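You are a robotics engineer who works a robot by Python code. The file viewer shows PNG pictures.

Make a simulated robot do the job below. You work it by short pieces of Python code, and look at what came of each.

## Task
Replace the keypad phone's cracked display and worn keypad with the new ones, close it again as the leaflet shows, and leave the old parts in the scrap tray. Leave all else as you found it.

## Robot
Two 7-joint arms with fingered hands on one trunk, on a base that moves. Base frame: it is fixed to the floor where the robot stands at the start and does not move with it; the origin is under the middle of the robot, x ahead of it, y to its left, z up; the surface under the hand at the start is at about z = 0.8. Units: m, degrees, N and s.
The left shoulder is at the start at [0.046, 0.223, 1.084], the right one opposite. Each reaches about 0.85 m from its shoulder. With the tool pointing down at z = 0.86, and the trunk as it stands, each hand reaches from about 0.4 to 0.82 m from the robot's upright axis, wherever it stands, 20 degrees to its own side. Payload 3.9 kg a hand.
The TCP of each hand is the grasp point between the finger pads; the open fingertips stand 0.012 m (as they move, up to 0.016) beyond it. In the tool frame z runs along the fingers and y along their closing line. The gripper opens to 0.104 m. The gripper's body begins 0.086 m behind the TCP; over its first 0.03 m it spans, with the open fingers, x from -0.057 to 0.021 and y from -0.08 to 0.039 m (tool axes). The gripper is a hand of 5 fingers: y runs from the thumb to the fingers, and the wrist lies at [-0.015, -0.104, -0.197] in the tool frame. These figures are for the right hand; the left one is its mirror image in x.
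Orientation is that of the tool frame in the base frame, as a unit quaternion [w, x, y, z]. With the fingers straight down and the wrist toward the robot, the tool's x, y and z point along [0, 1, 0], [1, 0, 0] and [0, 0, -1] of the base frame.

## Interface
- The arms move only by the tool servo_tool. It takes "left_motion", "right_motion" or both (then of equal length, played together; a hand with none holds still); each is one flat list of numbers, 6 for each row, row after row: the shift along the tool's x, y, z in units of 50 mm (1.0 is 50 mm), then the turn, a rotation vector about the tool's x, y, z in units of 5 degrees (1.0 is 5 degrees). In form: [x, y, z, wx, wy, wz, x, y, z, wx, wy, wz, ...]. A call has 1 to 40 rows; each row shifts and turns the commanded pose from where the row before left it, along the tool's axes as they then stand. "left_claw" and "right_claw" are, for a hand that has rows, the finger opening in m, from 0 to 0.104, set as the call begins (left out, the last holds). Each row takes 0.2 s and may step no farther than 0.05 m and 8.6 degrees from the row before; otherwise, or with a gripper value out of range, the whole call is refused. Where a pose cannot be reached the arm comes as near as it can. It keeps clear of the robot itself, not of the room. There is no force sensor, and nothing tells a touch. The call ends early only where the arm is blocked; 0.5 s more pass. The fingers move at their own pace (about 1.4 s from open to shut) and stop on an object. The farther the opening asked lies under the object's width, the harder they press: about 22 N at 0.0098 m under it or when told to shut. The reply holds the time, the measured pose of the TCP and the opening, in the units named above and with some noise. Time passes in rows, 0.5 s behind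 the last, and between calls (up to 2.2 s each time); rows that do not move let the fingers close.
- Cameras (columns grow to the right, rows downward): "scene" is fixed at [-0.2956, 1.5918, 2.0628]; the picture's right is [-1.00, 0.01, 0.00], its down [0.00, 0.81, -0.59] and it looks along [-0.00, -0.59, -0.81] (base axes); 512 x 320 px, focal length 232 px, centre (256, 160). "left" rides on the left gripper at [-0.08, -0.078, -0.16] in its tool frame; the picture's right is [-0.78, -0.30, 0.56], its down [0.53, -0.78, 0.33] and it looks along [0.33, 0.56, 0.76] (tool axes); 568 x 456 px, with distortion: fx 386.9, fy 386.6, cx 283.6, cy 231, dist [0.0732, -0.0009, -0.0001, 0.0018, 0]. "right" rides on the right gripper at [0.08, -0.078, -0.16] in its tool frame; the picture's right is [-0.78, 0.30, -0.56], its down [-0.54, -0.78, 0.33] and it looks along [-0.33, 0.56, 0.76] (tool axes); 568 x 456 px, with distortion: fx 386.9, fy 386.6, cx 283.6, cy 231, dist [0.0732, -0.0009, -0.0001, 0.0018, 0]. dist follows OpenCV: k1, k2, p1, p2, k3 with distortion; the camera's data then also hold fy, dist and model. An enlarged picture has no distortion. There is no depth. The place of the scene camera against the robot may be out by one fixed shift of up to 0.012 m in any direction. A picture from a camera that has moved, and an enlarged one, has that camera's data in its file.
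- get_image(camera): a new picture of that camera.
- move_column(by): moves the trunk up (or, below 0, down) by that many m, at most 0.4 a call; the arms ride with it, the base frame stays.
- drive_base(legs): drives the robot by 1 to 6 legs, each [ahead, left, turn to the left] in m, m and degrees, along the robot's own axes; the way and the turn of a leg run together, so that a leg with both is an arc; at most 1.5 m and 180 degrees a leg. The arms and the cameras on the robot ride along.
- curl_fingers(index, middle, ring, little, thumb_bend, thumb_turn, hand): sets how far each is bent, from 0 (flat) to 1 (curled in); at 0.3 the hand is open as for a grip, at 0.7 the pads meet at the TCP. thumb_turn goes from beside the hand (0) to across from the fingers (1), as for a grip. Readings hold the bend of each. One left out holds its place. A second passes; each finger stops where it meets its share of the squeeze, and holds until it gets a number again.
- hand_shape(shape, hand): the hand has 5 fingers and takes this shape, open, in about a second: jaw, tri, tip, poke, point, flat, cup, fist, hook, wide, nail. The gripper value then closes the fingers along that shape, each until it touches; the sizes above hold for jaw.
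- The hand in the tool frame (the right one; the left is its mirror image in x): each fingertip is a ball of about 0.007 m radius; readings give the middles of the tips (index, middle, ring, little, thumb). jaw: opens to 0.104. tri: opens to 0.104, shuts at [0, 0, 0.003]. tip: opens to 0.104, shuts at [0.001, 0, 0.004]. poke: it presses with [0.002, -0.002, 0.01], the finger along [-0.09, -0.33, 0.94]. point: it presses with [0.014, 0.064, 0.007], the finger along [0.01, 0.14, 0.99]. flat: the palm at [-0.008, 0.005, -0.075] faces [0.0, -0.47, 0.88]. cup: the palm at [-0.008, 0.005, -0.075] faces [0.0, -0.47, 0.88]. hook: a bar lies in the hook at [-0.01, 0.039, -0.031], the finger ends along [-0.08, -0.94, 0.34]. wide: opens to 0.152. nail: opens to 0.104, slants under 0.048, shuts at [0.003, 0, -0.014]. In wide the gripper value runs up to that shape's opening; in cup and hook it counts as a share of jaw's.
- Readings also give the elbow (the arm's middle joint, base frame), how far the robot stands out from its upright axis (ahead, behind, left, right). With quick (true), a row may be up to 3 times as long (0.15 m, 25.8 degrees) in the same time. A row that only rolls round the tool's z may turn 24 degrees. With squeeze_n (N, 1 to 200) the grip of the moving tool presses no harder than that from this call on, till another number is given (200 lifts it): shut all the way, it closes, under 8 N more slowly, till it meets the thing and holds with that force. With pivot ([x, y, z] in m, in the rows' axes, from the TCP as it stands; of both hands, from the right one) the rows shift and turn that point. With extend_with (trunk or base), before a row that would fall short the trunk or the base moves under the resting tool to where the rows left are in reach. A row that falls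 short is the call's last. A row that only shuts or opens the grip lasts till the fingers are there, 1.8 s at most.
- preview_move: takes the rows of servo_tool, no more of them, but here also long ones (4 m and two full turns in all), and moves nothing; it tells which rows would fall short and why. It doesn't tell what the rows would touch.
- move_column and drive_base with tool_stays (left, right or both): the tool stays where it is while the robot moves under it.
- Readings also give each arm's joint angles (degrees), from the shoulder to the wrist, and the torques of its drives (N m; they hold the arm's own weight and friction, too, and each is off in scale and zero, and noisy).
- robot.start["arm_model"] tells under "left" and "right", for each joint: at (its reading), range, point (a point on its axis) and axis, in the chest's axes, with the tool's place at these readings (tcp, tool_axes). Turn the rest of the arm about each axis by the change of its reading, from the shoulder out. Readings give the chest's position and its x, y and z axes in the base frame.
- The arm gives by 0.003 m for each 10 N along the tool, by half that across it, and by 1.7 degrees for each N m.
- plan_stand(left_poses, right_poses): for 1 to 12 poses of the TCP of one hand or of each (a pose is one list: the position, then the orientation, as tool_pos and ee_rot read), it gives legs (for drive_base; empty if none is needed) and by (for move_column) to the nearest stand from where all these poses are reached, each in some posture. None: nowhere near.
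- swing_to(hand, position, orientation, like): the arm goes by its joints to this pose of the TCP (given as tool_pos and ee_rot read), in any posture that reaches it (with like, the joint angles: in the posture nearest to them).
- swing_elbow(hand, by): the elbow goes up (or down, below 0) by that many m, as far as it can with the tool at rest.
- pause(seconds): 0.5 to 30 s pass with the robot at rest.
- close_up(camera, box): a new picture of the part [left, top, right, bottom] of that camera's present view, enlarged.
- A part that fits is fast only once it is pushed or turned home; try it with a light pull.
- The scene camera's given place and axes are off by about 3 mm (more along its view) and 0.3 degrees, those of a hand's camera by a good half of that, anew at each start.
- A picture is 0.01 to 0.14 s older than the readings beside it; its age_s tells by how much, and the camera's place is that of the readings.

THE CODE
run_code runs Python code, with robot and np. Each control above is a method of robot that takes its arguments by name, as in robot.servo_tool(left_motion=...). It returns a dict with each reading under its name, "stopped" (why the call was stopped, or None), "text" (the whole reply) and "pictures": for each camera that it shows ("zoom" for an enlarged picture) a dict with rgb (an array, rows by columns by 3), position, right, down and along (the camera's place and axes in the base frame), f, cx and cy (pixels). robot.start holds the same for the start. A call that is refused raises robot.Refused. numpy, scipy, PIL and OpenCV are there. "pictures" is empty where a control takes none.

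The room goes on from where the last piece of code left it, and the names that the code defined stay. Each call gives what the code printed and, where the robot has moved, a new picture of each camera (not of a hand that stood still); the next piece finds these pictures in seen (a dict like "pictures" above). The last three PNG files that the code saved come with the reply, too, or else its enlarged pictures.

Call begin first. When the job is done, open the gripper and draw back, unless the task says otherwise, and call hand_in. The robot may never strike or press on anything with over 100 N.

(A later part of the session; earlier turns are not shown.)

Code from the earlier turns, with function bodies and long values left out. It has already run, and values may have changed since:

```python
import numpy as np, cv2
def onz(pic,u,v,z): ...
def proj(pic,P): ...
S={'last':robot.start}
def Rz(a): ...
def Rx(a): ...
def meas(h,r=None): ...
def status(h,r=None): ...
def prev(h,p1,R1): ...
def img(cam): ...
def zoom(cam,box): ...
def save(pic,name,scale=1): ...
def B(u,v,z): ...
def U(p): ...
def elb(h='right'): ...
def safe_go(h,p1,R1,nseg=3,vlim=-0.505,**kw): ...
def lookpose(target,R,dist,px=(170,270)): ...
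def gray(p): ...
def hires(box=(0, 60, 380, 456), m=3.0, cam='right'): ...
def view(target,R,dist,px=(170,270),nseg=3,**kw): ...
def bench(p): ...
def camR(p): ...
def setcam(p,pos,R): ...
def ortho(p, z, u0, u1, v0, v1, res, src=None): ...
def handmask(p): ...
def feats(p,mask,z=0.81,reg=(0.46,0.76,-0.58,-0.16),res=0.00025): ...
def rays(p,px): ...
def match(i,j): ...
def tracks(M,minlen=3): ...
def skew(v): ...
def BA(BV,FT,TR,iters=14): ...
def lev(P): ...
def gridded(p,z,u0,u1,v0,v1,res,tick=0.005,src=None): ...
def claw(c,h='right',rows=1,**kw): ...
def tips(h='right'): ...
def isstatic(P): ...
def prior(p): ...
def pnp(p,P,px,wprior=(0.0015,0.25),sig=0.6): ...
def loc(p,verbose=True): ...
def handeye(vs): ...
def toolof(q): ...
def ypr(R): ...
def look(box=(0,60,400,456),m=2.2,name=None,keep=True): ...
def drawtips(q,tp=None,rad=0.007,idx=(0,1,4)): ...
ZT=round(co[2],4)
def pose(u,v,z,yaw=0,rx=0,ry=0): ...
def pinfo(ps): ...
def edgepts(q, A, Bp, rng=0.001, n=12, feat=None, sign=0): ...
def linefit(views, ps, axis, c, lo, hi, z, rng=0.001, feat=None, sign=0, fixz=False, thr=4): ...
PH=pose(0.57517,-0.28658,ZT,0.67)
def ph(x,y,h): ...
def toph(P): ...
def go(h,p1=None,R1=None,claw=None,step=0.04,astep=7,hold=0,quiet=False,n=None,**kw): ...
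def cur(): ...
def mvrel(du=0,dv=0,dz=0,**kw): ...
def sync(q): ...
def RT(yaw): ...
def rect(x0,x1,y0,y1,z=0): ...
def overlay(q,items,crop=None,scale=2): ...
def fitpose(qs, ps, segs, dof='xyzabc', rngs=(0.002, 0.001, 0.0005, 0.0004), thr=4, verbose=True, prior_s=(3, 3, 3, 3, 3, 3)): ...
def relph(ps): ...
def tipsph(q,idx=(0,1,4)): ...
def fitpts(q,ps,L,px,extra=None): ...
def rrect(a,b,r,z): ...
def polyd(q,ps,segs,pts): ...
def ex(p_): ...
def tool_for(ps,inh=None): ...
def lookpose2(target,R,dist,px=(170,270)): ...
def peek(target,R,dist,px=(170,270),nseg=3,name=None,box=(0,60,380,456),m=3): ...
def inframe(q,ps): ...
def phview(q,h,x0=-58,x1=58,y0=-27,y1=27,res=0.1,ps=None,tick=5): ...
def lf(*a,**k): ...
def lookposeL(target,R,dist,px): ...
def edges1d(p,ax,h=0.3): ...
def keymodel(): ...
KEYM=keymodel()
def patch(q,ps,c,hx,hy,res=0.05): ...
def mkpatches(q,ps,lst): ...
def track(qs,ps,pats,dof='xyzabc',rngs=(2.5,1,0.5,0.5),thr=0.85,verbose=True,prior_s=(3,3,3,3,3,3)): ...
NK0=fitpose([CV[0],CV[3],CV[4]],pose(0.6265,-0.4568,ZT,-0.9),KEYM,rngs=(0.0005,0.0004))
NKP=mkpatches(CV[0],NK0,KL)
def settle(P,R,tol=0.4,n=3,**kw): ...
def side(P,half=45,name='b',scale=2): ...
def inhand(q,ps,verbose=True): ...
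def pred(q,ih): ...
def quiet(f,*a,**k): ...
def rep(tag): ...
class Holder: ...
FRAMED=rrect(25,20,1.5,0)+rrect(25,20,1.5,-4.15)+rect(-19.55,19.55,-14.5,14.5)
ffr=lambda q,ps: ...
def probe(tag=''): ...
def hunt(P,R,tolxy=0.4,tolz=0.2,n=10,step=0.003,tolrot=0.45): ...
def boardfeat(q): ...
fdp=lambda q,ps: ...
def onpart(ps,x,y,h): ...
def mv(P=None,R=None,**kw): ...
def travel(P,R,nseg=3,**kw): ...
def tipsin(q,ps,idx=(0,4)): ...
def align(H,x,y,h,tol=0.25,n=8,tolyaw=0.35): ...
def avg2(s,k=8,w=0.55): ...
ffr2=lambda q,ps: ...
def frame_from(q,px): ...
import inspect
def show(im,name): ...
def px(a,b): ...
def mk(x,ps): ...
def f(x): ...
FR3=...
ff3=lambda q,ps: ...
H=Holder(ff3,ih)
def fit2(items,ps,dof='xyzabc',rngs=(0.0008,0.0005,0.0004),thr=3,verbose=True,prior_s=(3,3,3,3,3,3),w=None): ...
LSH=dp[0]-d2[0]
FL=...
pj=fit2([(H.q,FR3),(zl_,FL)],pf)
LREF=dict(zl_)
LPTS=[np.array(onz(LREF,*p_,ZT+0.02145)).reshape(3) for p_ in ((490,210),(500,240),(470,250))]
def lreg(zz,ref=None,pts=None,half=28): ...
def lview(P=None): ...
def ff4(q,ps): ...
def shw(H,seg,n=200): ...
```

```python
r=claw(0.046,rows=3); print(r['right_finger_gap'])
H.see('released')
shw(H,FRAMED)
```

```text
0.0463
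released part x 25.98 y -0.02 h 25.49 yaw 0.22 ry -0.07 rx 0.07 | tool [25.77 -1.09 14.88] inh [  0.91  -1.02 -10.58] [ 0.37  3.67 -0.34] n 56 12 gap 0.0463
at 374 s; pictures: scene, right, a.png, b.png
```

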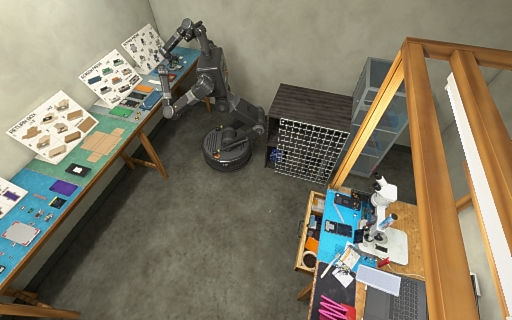

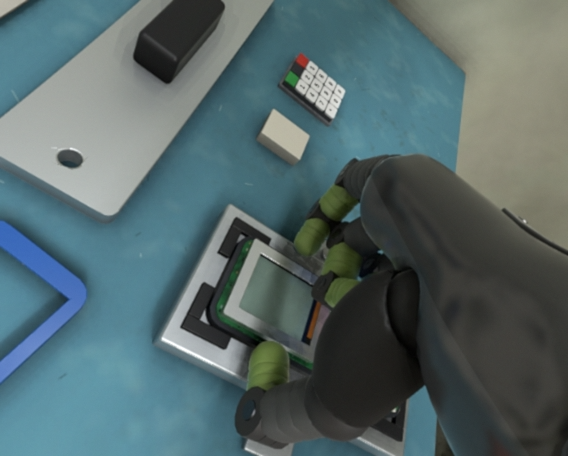

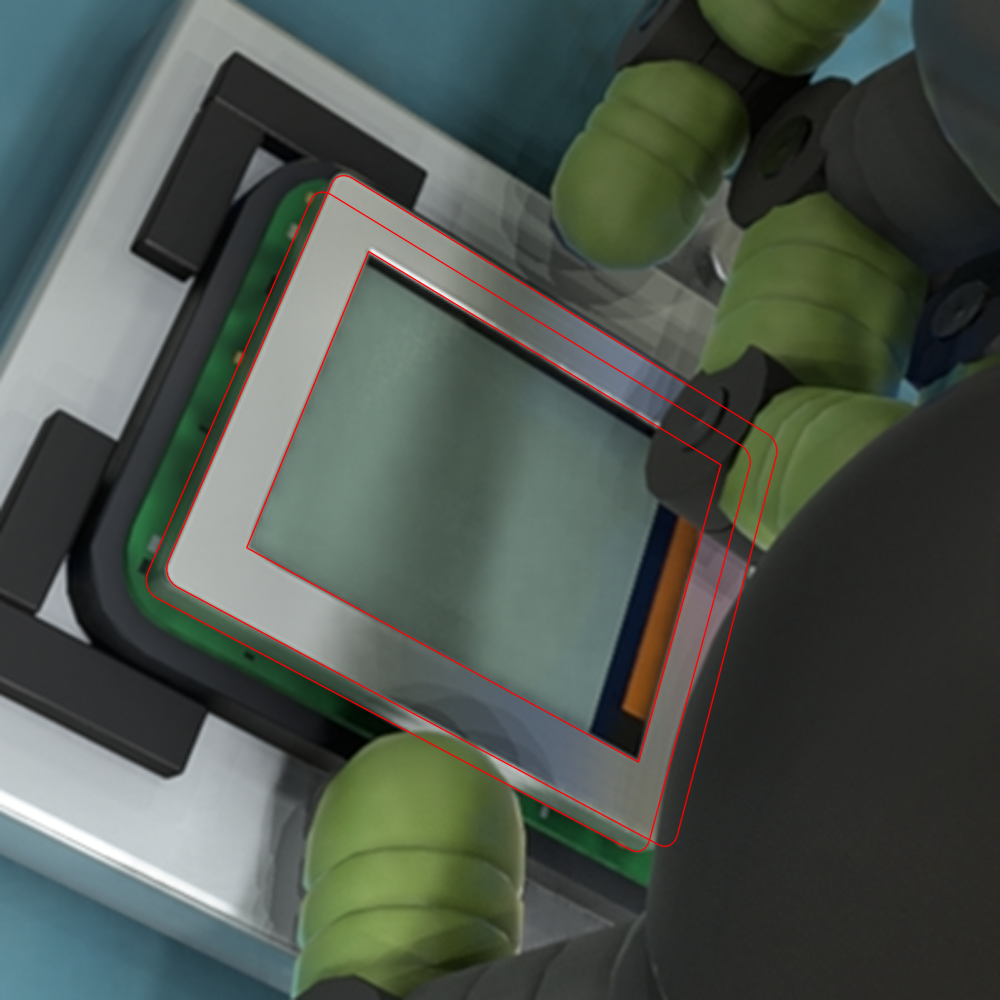

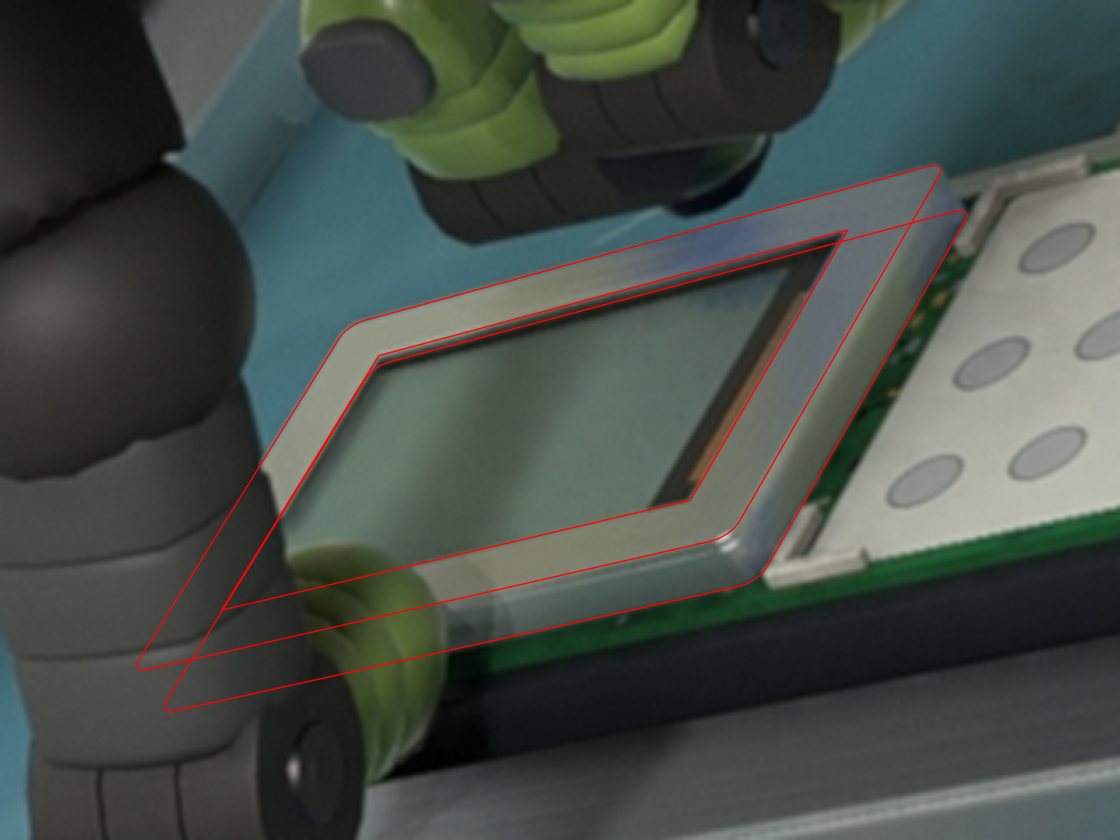

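```python
FRS=H.ps
mvrel(dz=14,step=0.005); mvrel(dz=30,step=0.015)
H.avg()
mv(ph(26,0,62),RT(-89.33),hold=1)
S['last']=robot.hand_shape(shape='tri',hand='right')
r=claw(0.021,rows=6,squeeze_n=4); print(r['right_finger_gap'],r['right_fingertips'])
mv(ph(26,0,41),RT(-89.33),step=0.008,hold=1)
q=look(name='a'); sync(q); print(tipsph(q,(0,1,2,3,4)))
S['lz']=lview(); save(S['lz'],'b',2)
```

```text
0.0203 [[0.0079, 0.0165, 0.0041], [-0.0085, 0.0185, 0.0037], [-0.0251, -0.0063, -0.0557], [-0.0378, -0.008, -0.0625], [0.0006, -0.0197, 0.0025]]
loc: 80/101 inliers, med 0.56 px, corr [-0.17 -0.41  0.26 -0.12 -0.11 -0.04]
tool by vision [ 601.51 -285.54  842.08] [-89.35  -0.1    0.09] | read [ 601.3 -284.5  841.9] [-8.935e+01 -2.000e-02  1.100e-01] | cmd [ 601.7 -285.6  840.5] [-8.931e+01 -3.000e-02  2.200e-01]
[[34.2, -15.8, 37.0], [17.8, -17.8, 37.5], [1.3, 6.9, 96.9], [-11.3, 8.6, 103.8], [27.0, 20.4, 38.7]]
at 381 s; pictures: scene, right, a.png, b.png
```

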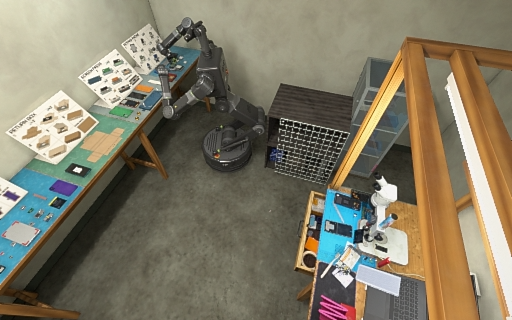

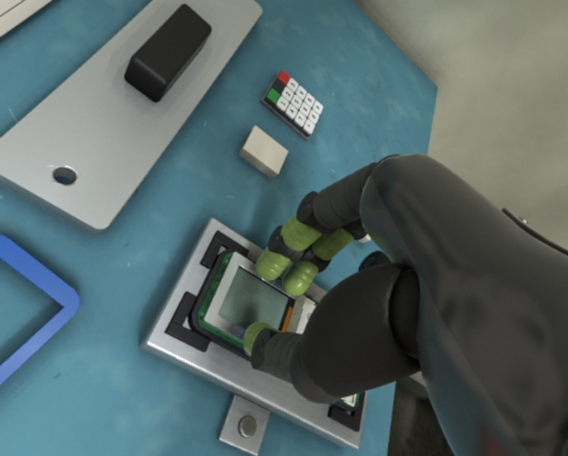

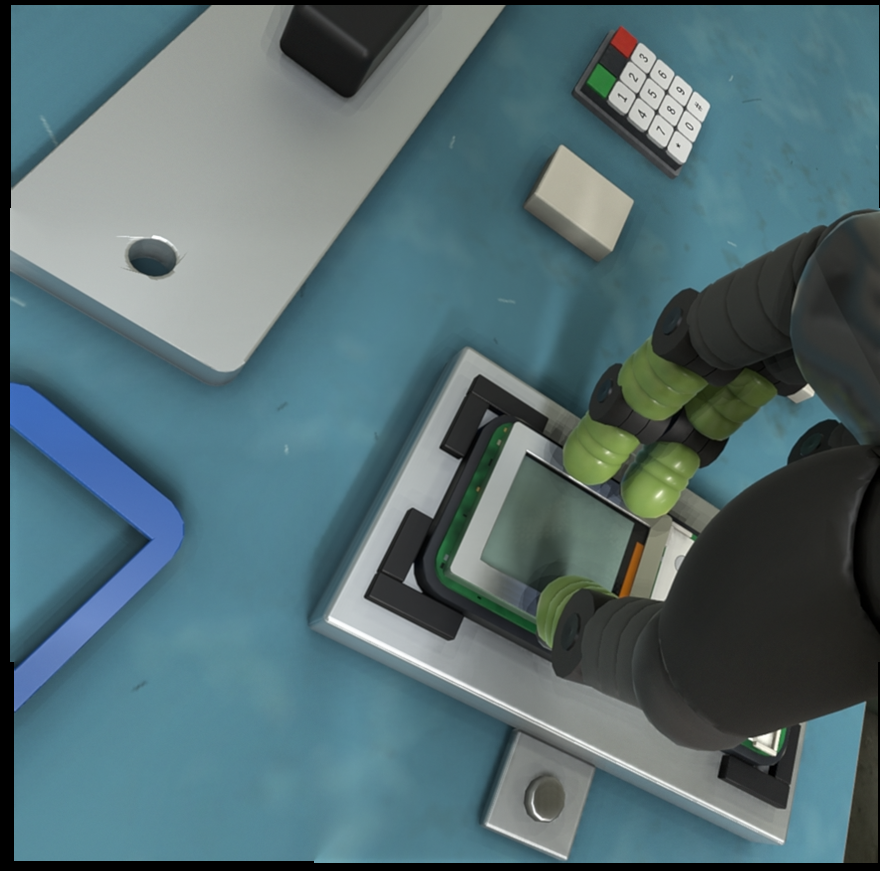

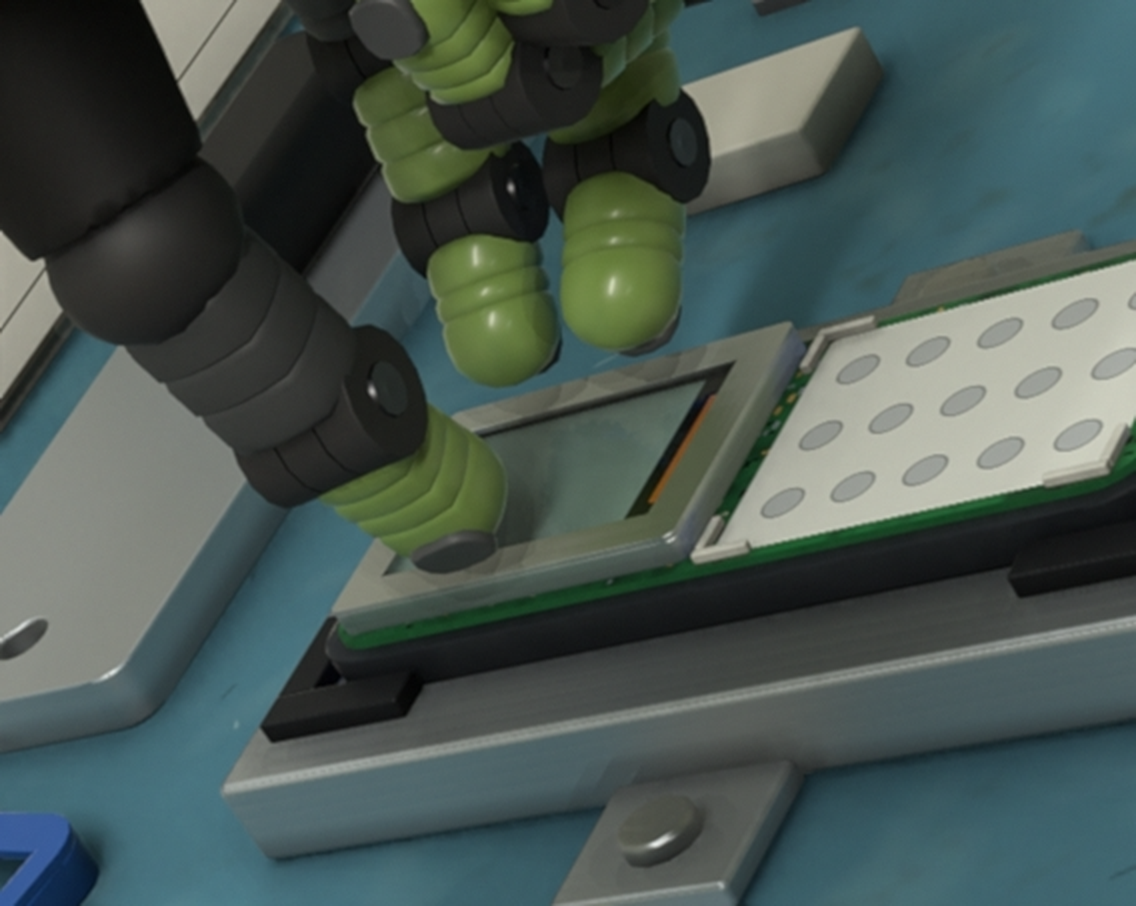

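```python
Rp=PH[1]@Rx(-2.0)@RT(-90)
mv(ph(26,-1.0,38.0),Rp,step=0.002,hold=1); q=quiet(look); sync(q); print(tipsph(q,(0,1,4)),toph(toolof(q)[0]))
for hh in (36.4,35.0):
    mv(ph(26,-1.0,hh),Rp,step=0.001,hold=1); q=quiet(look); print(hh,tipsph(q,(0,1,4)),toph(toolof(q)[0]).round(2),S['last']['right_joint torques'])
S['lz']=lview(); save(S['lz'],'b',2)
```

```text
[[32.8, -17.8, 33.8], [16.4, -19.7, 34.3], [25.6, 18.5, 34.4]] [24.95348036 -1.15850389 37.46489146]
36.4 [[33.7, -17.7, 33.7], [17.3, -19.7, 34.2], [26.5, 18.5, 33.9]] [25.83 -1.09 37.18] [11.64, 4.27, 6.6, -2.03, -0.38, -0.75, 0.09]
35.0 [[33.9, -17.6, 33.6], [17.5, -19.6, 34.1], [26.6, 18.6, 33.9]] [25.99 -0.96 37.09] [10.78, 3.76, 5.47, -2.17, -0.37, -0.59, 0.07]
at 384 s; pictures: scene, right, b.png
```

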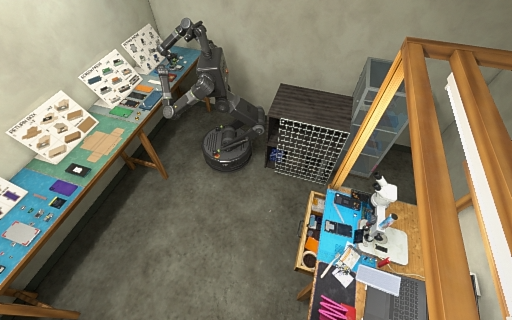

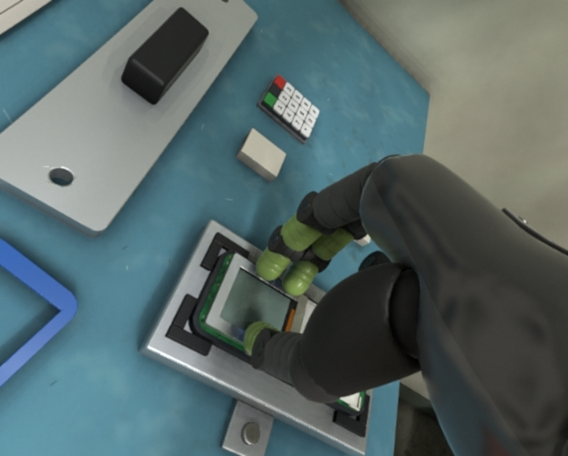

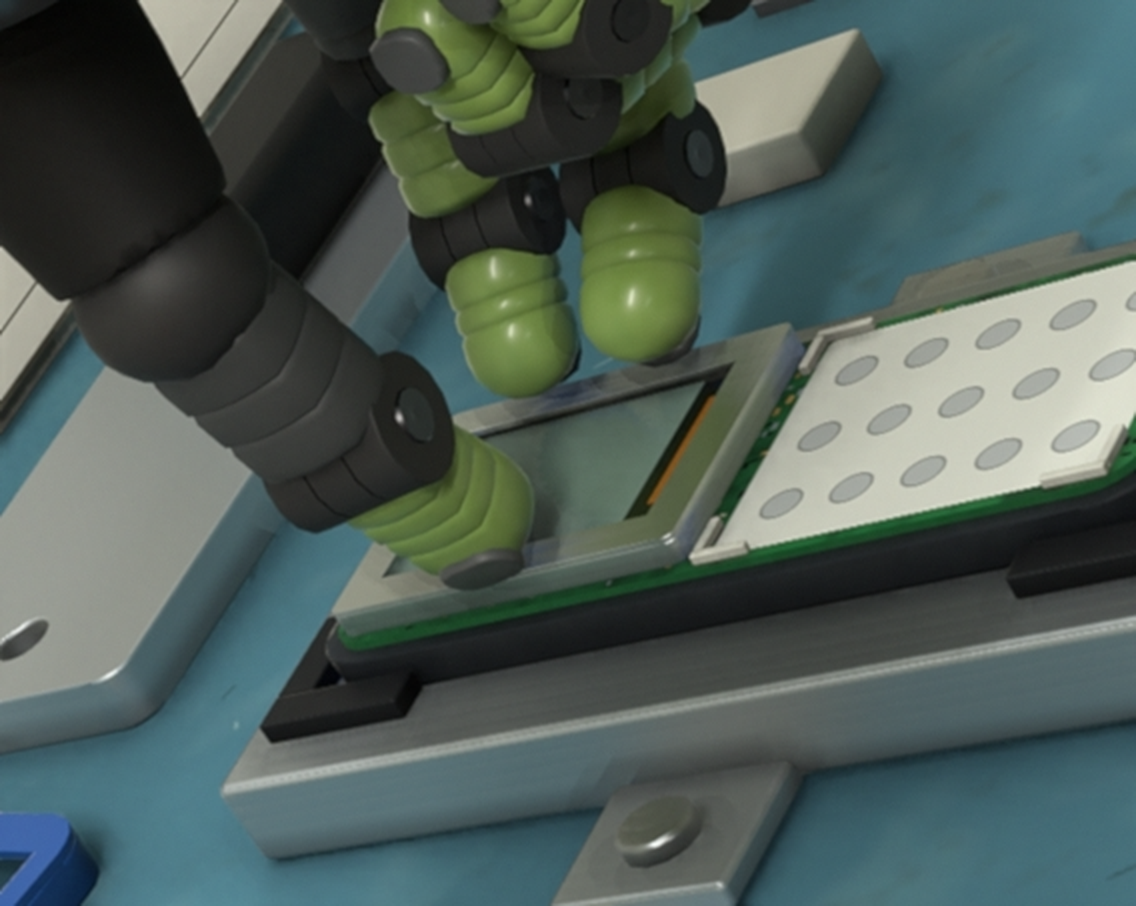

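```python
mv(ph(26,-1,45),Rp,step=0.004); mv(ph(26,0,62),RT(-89.33),step=0.015,claw=0.05,hold=3)
q=look(name='a'); sync(q)
ps=ff4(q,FRS); relph(ps)
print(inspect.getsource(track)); print(pinfo(NK0))
k=track(q,NK0,NKP); print(pinfo(k))
print(KEYM); print(len(NKP))
```

```text
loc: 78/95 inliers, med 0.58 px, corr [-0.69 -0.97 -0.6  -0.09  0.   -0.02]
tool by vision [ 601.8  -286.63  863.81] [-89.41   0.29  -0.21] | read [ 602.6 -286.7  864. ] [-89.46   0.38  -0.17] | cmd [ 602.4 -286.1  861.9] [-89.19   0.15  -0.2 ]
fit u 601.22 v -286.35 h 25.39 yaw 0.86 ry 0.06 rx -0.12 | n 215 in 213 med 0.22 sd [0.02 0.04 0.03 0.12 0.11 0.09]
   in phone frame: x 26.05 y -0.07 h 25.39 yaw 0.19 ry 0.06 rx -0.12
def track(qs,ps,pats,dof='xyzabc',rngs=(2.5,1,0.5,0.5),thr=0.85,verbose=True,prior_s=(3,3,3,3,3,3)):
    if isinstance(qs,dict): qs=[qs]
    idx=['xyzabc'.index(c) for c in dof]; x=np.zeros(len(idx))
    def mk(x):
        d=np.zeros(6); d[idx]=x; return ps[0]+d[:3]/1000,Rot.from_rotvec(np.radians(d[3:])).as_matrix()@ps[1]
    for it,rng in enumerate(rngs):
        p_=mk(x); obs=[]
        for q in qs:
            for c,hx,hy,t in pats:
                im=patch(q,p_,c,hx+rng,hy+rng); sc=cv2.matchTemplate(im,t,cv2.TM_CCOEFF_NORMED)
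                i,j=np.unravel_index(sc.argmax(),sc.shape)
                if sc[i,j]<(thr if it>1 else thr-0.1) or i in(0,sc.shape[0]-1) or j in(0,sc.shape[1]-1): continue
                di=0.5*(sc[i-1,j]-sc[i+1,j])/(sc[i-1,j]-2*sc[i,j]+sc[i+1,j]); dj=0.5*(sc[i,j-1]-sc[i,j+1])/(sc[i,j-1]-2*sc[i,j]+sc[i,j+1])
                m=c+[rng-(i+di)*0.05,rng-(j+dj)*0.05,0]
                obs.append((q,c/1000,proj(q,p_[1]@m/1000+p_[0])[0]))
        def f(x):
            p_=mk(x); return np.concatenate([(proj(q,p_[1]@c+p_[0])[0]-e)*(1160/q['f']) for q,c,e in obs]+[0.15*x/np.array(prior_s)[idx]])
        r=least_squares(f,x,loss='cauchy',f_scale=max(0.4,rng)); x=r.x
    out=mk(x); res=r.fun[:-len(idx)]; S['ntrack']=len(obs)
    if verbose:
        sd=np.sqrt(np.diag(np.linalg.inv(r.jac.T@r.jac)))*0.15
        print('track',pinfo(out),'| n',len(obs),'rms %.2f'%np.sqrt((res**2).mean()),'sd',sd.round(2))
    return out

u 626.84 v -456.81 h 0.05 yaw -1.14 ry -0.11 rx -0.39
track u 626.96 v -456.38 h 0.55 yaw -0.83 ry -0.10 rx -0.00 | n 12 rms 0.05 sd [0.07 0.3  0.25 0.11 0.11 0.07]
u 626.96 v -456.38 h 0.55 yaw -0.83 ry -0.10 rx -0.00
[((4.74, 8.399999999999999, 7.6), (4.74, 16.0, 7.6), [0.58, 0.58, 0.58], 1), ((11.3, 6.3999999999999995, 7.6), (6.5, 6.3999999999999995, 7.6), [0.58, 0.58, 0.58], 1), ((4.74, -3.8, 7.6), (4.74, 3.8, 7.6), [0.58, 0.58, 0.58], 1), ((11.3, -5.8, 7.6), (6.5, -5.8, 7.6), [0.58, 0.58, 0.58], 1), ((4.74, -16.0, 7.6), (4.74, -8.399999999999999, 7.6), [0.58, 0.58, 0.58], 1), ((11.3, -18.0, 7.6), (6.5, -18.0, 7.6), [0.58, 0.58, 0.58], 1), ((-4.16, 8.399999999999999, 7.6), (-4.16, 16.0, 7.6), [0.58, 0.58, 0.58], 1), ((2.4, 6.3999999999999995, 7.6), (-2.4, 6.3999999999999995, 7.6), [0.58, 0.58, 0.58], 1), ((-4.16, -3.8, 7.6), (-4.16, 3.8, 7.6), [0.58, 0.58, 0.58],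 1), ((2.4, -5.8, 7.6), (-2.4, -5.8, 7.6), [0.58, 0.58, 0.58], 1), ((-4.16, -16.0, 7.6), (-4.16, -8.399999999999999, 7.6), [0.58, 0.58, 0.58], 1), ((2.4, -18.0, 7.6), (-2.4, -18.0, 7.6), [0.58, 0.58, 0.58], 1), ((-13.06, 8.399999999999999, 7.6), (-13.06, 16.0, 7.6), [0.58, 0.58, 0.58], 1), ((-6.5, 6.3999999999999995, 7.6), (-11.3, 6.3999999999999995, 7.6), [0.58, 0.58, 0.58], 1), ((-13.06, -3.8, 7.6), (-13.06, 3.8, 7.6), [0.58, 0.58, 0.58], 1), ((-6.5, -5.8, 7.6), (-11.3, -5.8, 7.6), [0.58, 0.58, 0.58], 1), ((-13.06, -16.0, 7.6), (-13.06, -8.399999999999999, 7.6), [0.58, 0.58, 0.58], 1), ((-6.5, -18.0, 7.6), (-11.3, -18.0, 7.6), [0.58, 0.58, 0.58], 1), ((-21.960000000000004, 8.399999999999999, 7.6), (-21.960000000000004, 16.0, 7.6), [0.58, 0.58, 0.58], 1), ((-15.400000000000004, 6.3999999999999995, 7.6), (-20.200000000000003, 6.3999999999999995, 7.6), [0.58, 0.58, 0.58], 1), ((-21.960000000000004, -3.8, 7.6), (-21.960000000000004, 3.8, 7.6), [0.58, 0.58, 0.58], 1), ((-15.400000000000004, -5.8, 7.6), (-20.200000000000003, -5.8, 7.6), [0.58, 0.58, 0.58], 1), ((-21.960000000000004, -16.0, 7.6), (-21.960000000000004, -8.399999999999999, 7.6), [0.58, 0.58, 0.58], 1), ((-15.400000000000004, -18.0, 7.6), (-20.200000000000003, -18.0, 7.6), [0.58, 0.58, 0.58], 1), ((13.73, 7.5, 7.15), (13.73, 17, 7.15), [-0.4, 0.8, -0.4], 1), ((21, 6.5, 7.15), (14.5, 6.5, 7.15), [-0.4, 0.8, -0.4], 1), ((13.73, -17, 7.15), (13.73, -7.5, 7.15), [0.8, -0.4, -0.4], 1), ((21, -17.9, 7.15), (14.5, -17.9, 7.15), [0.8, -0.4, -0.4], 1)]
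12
at 386 s; pictures: scene, right, a.png
```

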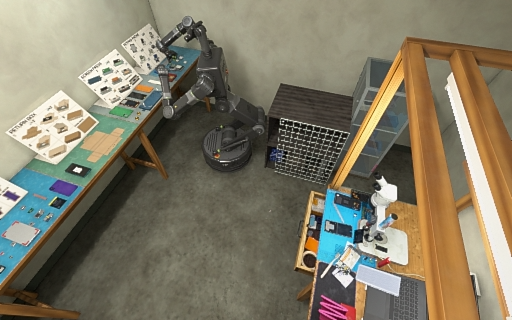

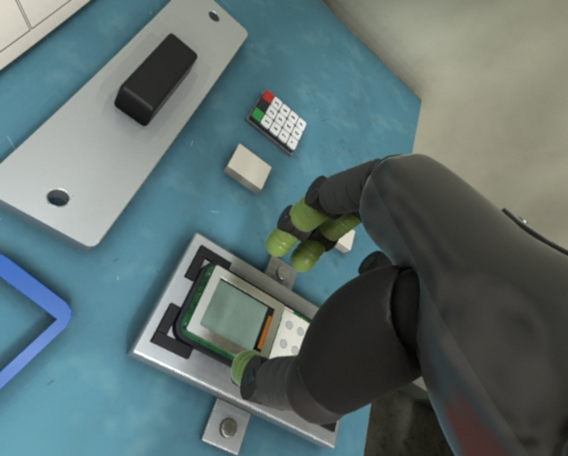

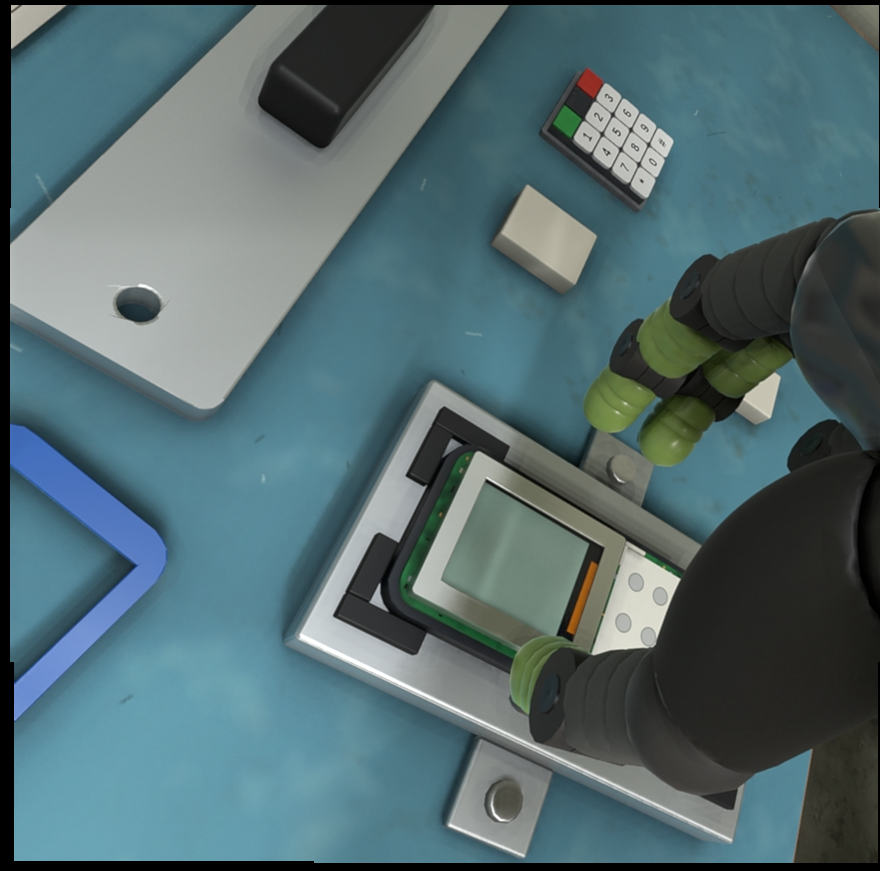

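```python
Rk=RT(-90-0.83)
travel(np.array([0.6265,-0.4578,ZT+0.062]),Rk,nseg=2,step=0.03,claw=0.047)
mv(np.array([0.6265,-0.4578,ZT+0.026]),Rk,step=0.012,hold=2)
q=look(name='a'); sync(q)
k=track(q,(np.array([0.6269,-0.45685,ZT]),Rz(-0.83)),NKP,dof='xyc'); print(tipsin(q,k,(0,1,4)))
```

```text
elbow [ 0.337 -0.422  1.167] joints [-46.0, 117.4, 28.4, 75.9, 79.3, -83.6, 117.9]
loc: 12/35 inliers, med 0.32 px, corr [-0.06  0.33  0.47 -0.   -0.04 -0.09]
tool by vision [ 626.21 -458.03  826.35] [-90.77  -0.15   0.19] | read [ 626.5 -458.5  827.4] [-9.074e+01 -2.000e-02  1.100e-01] | cmd [ 627.1 -457.3  825. ] [-9.061e+01 -1.400e-01  2.000e-02]
track u 626.75 v -456.91 h 0.00 yaw -0.87 ry 0.00 rx 0.00 | n 11 rms 0.19 sd [0.01 0.01 0.04]
[[8.5, -32.3, 21.5], [-9.9, -31.0, 20.9], [-1.0, 30.7, 22.2]]
at 389 s; pictures: scene, right, a.png
```

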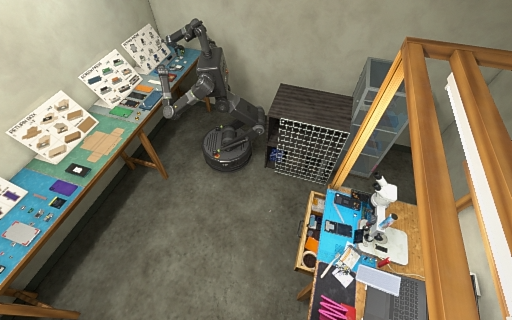

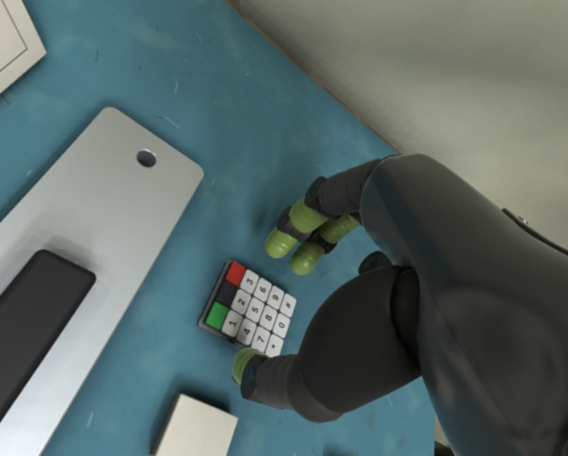

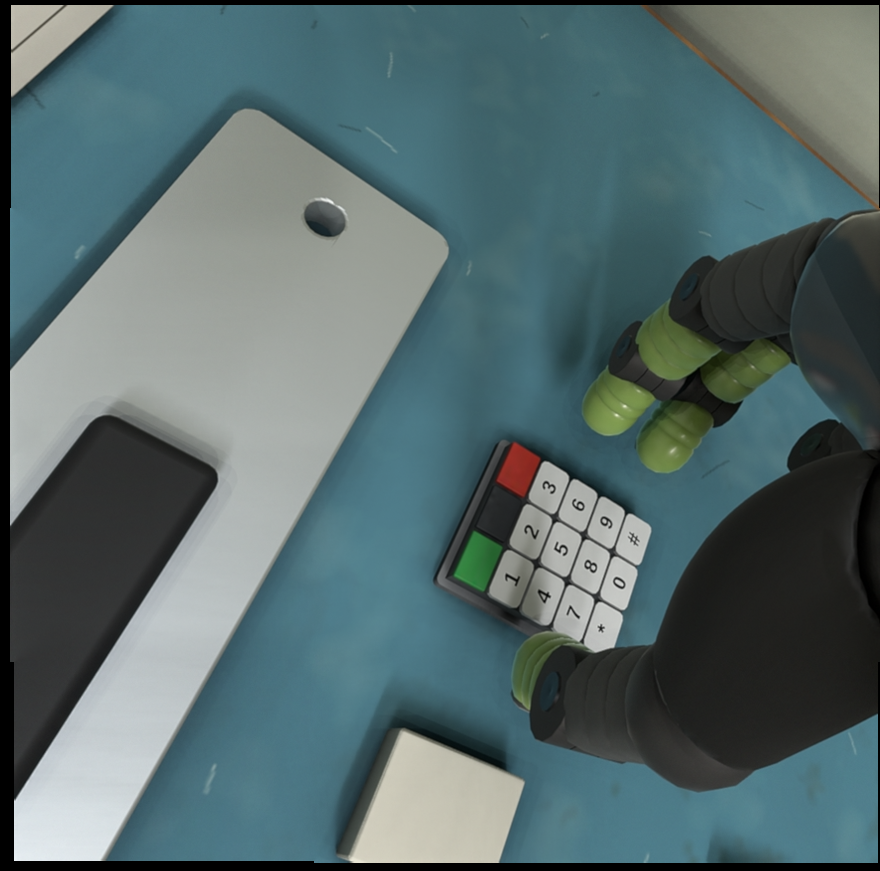

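```python
NK1=k
Rk=Rz(-0.87)@Rx(-0.7)@RT(-90)
Pk=np.array([0.6268,-0.4576,ZT+0.0145])
mv(Pk,Rk,step=0.004,hold=1); q=quiet(look); sync(q); print((toolof(q)[0]-[0,0,ZT])*1000,tipsin(q,k,(0,1,4)),q['n'])
for hh in (12.5,11.3):
    Pk[2]=ZT+hh/1000; mv(Pk,Rk,step=0.001,hold=1); q=quiet(look); print(hh,(toolof(q)[0]-[0,0,ZT])*1000,tipsin(q,k,(0,1,4)),q['n'],S['last']['right_joint torques'])
    k2=track(q,k,NKP)
save(q,'a'); z=side(k[0],half=40)
```

```text
[ 626.99435542 -457.04277109   14.49870119] [[9.3, -31.4, 11.1], [-9.1, -30.1, 10.4], [-0.2, 31.6, 10.7]] 17
12.5 [ 626.14705284 -458.11085647   12.36364496] [[8.5, -32.4, 9.1], [-9.9, -31.2, 8.4], [-1.1, 30.5, 8.4]] 17 [10.22, 6.88, 6.82, -2.22, -0.51, -0.6, 0.11]
track u 627.09 v -456.56 h 0.41 yaw -0.82 ry -0.25 rx -0.14 | n 11 rms 0.05 sd [0.07 0.06 0.12 0.1  0.1  0.04]
11.3 [ 627.09874439 -457.92764214   10.98657728] [[9.4, -32.2, 7.6], [-9.0, -31.0, 7.0], [-0.1, 30.7, 7.1]] 15 [9.09, 6.97, 6.24, -1.79, -0.44, -0.37, 0.12]
track u 627.08 v -456.63 h 0.31 yaw -0.83 ry -0.17 rx -0.13 | n 11 rms 0.06 sd [0.07 0.06 0.12 0.1  0.1  0.04]
at 392 s; pictures: scene, right, a.png, b.png
```

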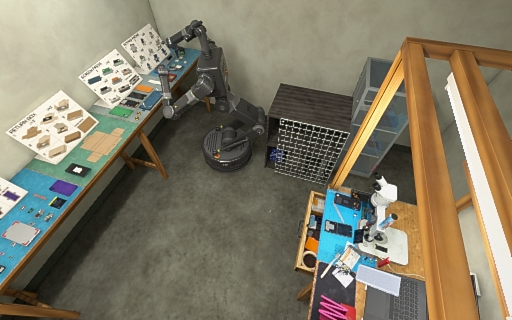

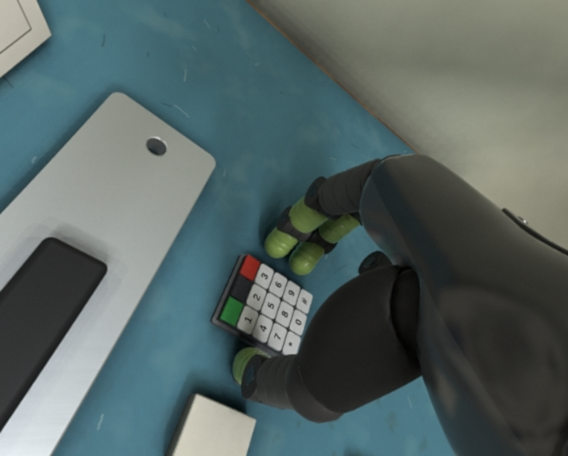

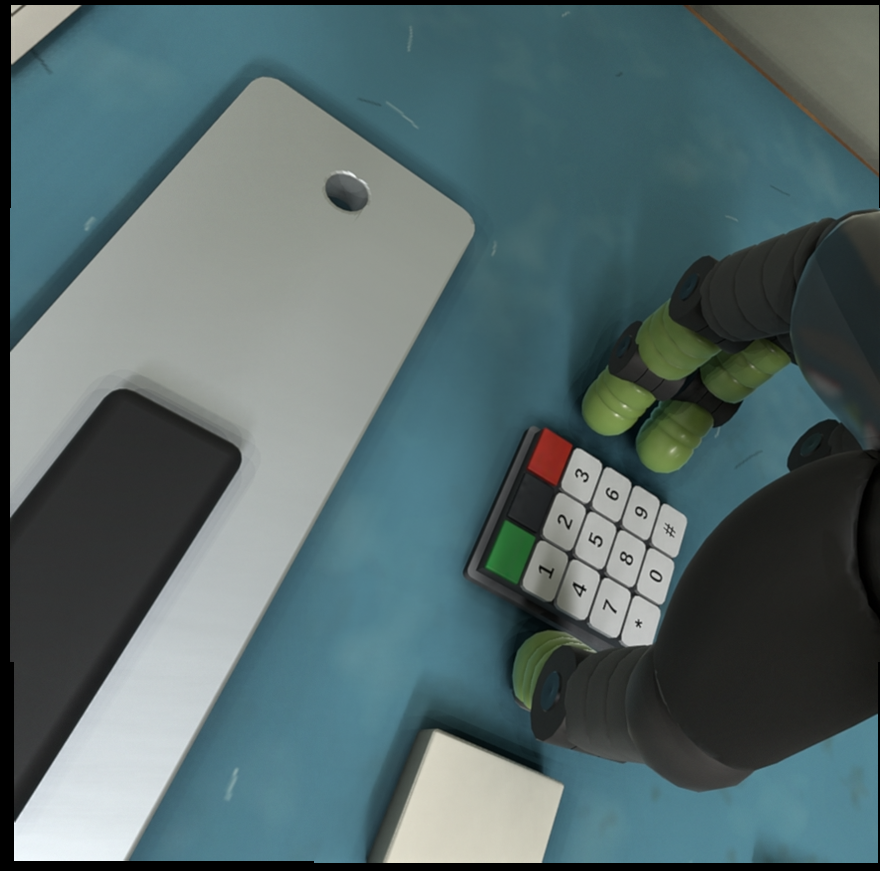

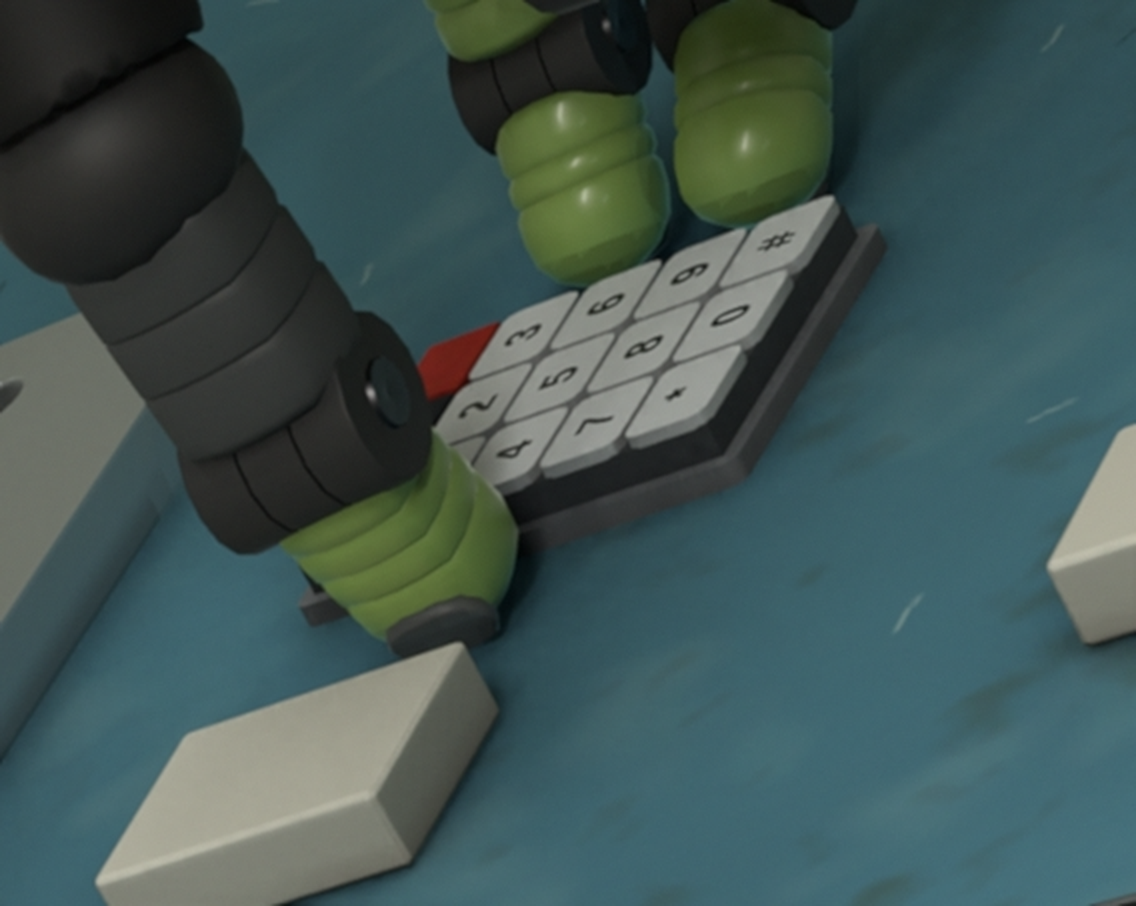

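```python
r=claw(0.0,rows=1,squeeze_n=4); print(r['right_finger_gap'],r['clock'])
g=r['right_finger_gap']
for i in range(5):
    r=claw(0.0,rows=2,squeeze_n=4); print(r['right_finger_gap'],r['clock'])
    if abs(r['right_finger_gap']-g)<0.0003: break
    g=r['right_finger_gap']
q=look(name='a'); k2=track(q,k,NKP); ihk=inhand(q,k2); print(tipsin(q,k2,(0,1,4)))
z=side(k[0],half=40)
```

```text
0.0292 393.5
0.0289 394.1
0.0288 394.6
loc: 15/36 inliers, med 0.52 px, corr [-0.55 -0.31  0.41 -0.1  -0.13 -0.01]
tool by vision [ 626.95 -457.77  812.72] [-9.076e+01 -2.000e-02 -7.200e-01] | read [ 627.1 -457.3  812.8] [-90.85   0.12  -0.79] | cmd [ 627.5 -457.4  810.8] [-90.78   0.1   -0.77]
track u 626.95 v -453.86 h 0.67 yaw 1.13 ry -0.25 rx 0.08 | n 8 rms 0.04 sd [0.11 0.11 0.21 0.16 0.14 0.07]
   in hand [-0.05 -4.04 11.1 ] [ 0.8  -0.27  1.89] gap 0.0288
[[8.3, -23.6, 7.3], [-10.3, -23.2, 7.0], [0.8, 23.0, 7.4]]
at 395 s; pictures: scene, right, a.png, b.png
```

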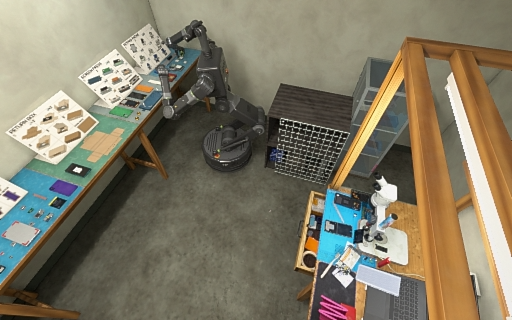

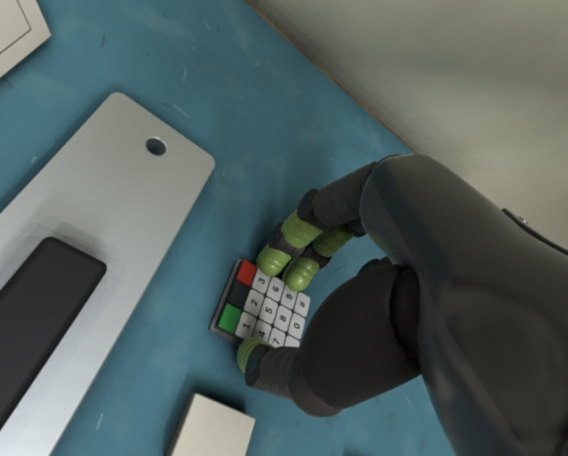

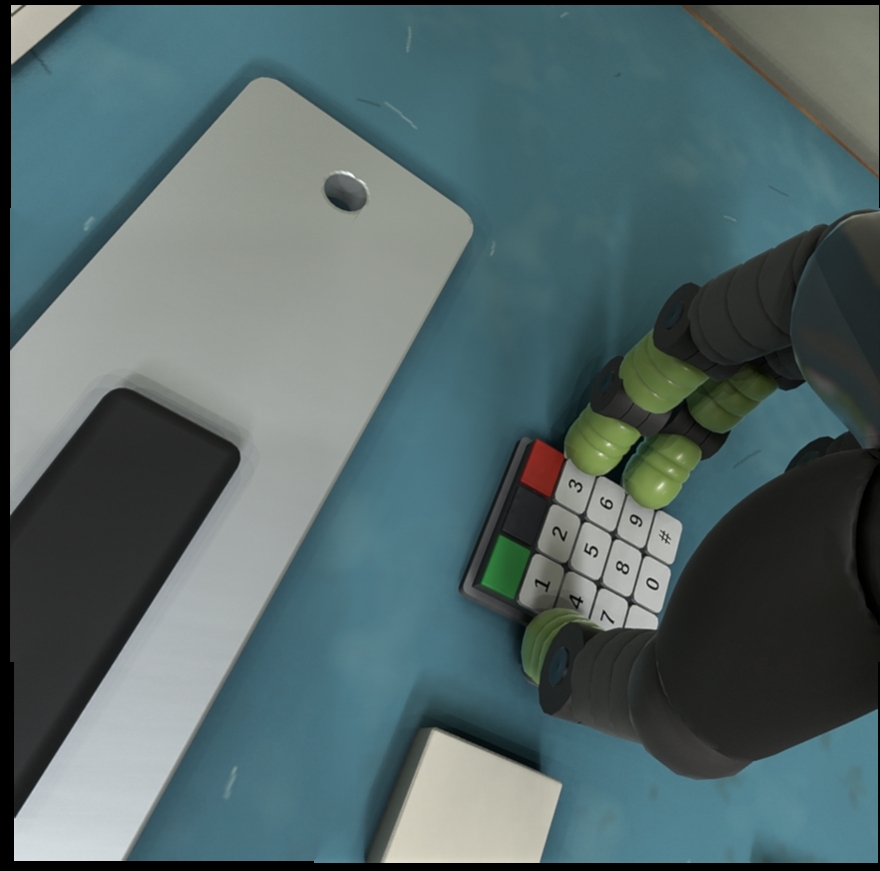

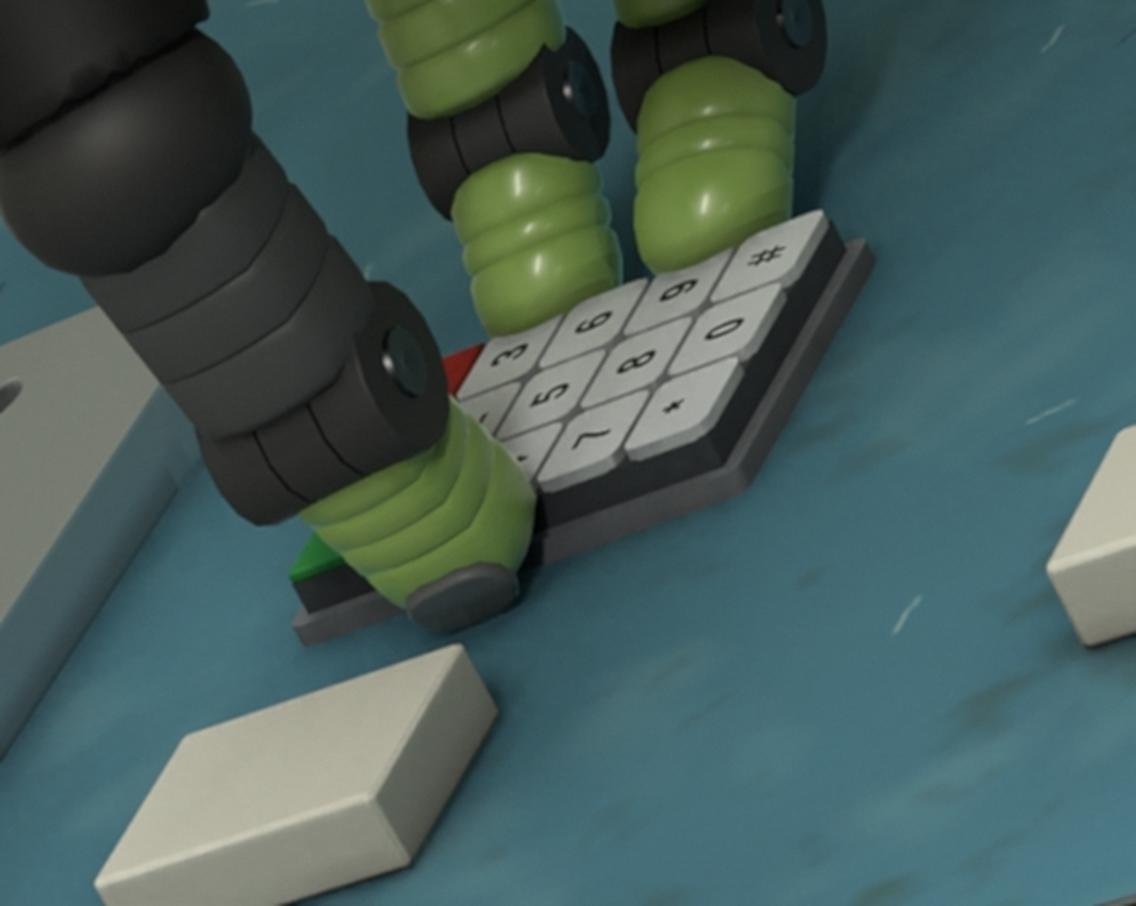

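```python
mvrel(dz=8,step=0.002)
q=look(name='a'); k3=track(q,pred(q,ihk),NKP); ihk=inhand(q,k3); print(tipsin(q,k3,(0,1,4)))
```

```text
loc: 16/32 inliers, med 0.84 px, corr [-0.31 -0.09  1.19 -0.1  -0.08 -0.06]
tool by vision [ 626.38 -458.15  819.82] [-9.078e+01 -1.000e-02 -6.600e-01] | read [ 626.9 -458.3  819.2] [-90.85   0.12  -0.79] | cmd [ 627.5 -457.4  818.8] [-90.78   0.1   -0.77]
code48:38: RuntimeWarning: Mean of empty slice.
  print('track',pinfo(out),'| n',len(obs),'rms %.2f'%np.sqrt((res**2).mean()),'sd',sd.round(2))
numpy/_core/_methods.py:144: RuntimeWarning: invalid value encountered in scalar divide
  ret = ret.dtype.type(ret / rcount)
track u 626.38 v -454.24 h 7.77 yaw 1.11 ry -0.26 rx 0.14 | n 0 rms nan sd [3. 3. 3. 3. 3. 3.]
   in hand [-0.05 -4.04 11.1 ] [ 0.8  -0.27  1.89] gap 0.0203
[[8.0, -17.6, 8.0], [-9.1, -19.1, 8.0], [1.2, 13.2, 9.0]]
at 396 s; pictures: scene, right, a.png
```

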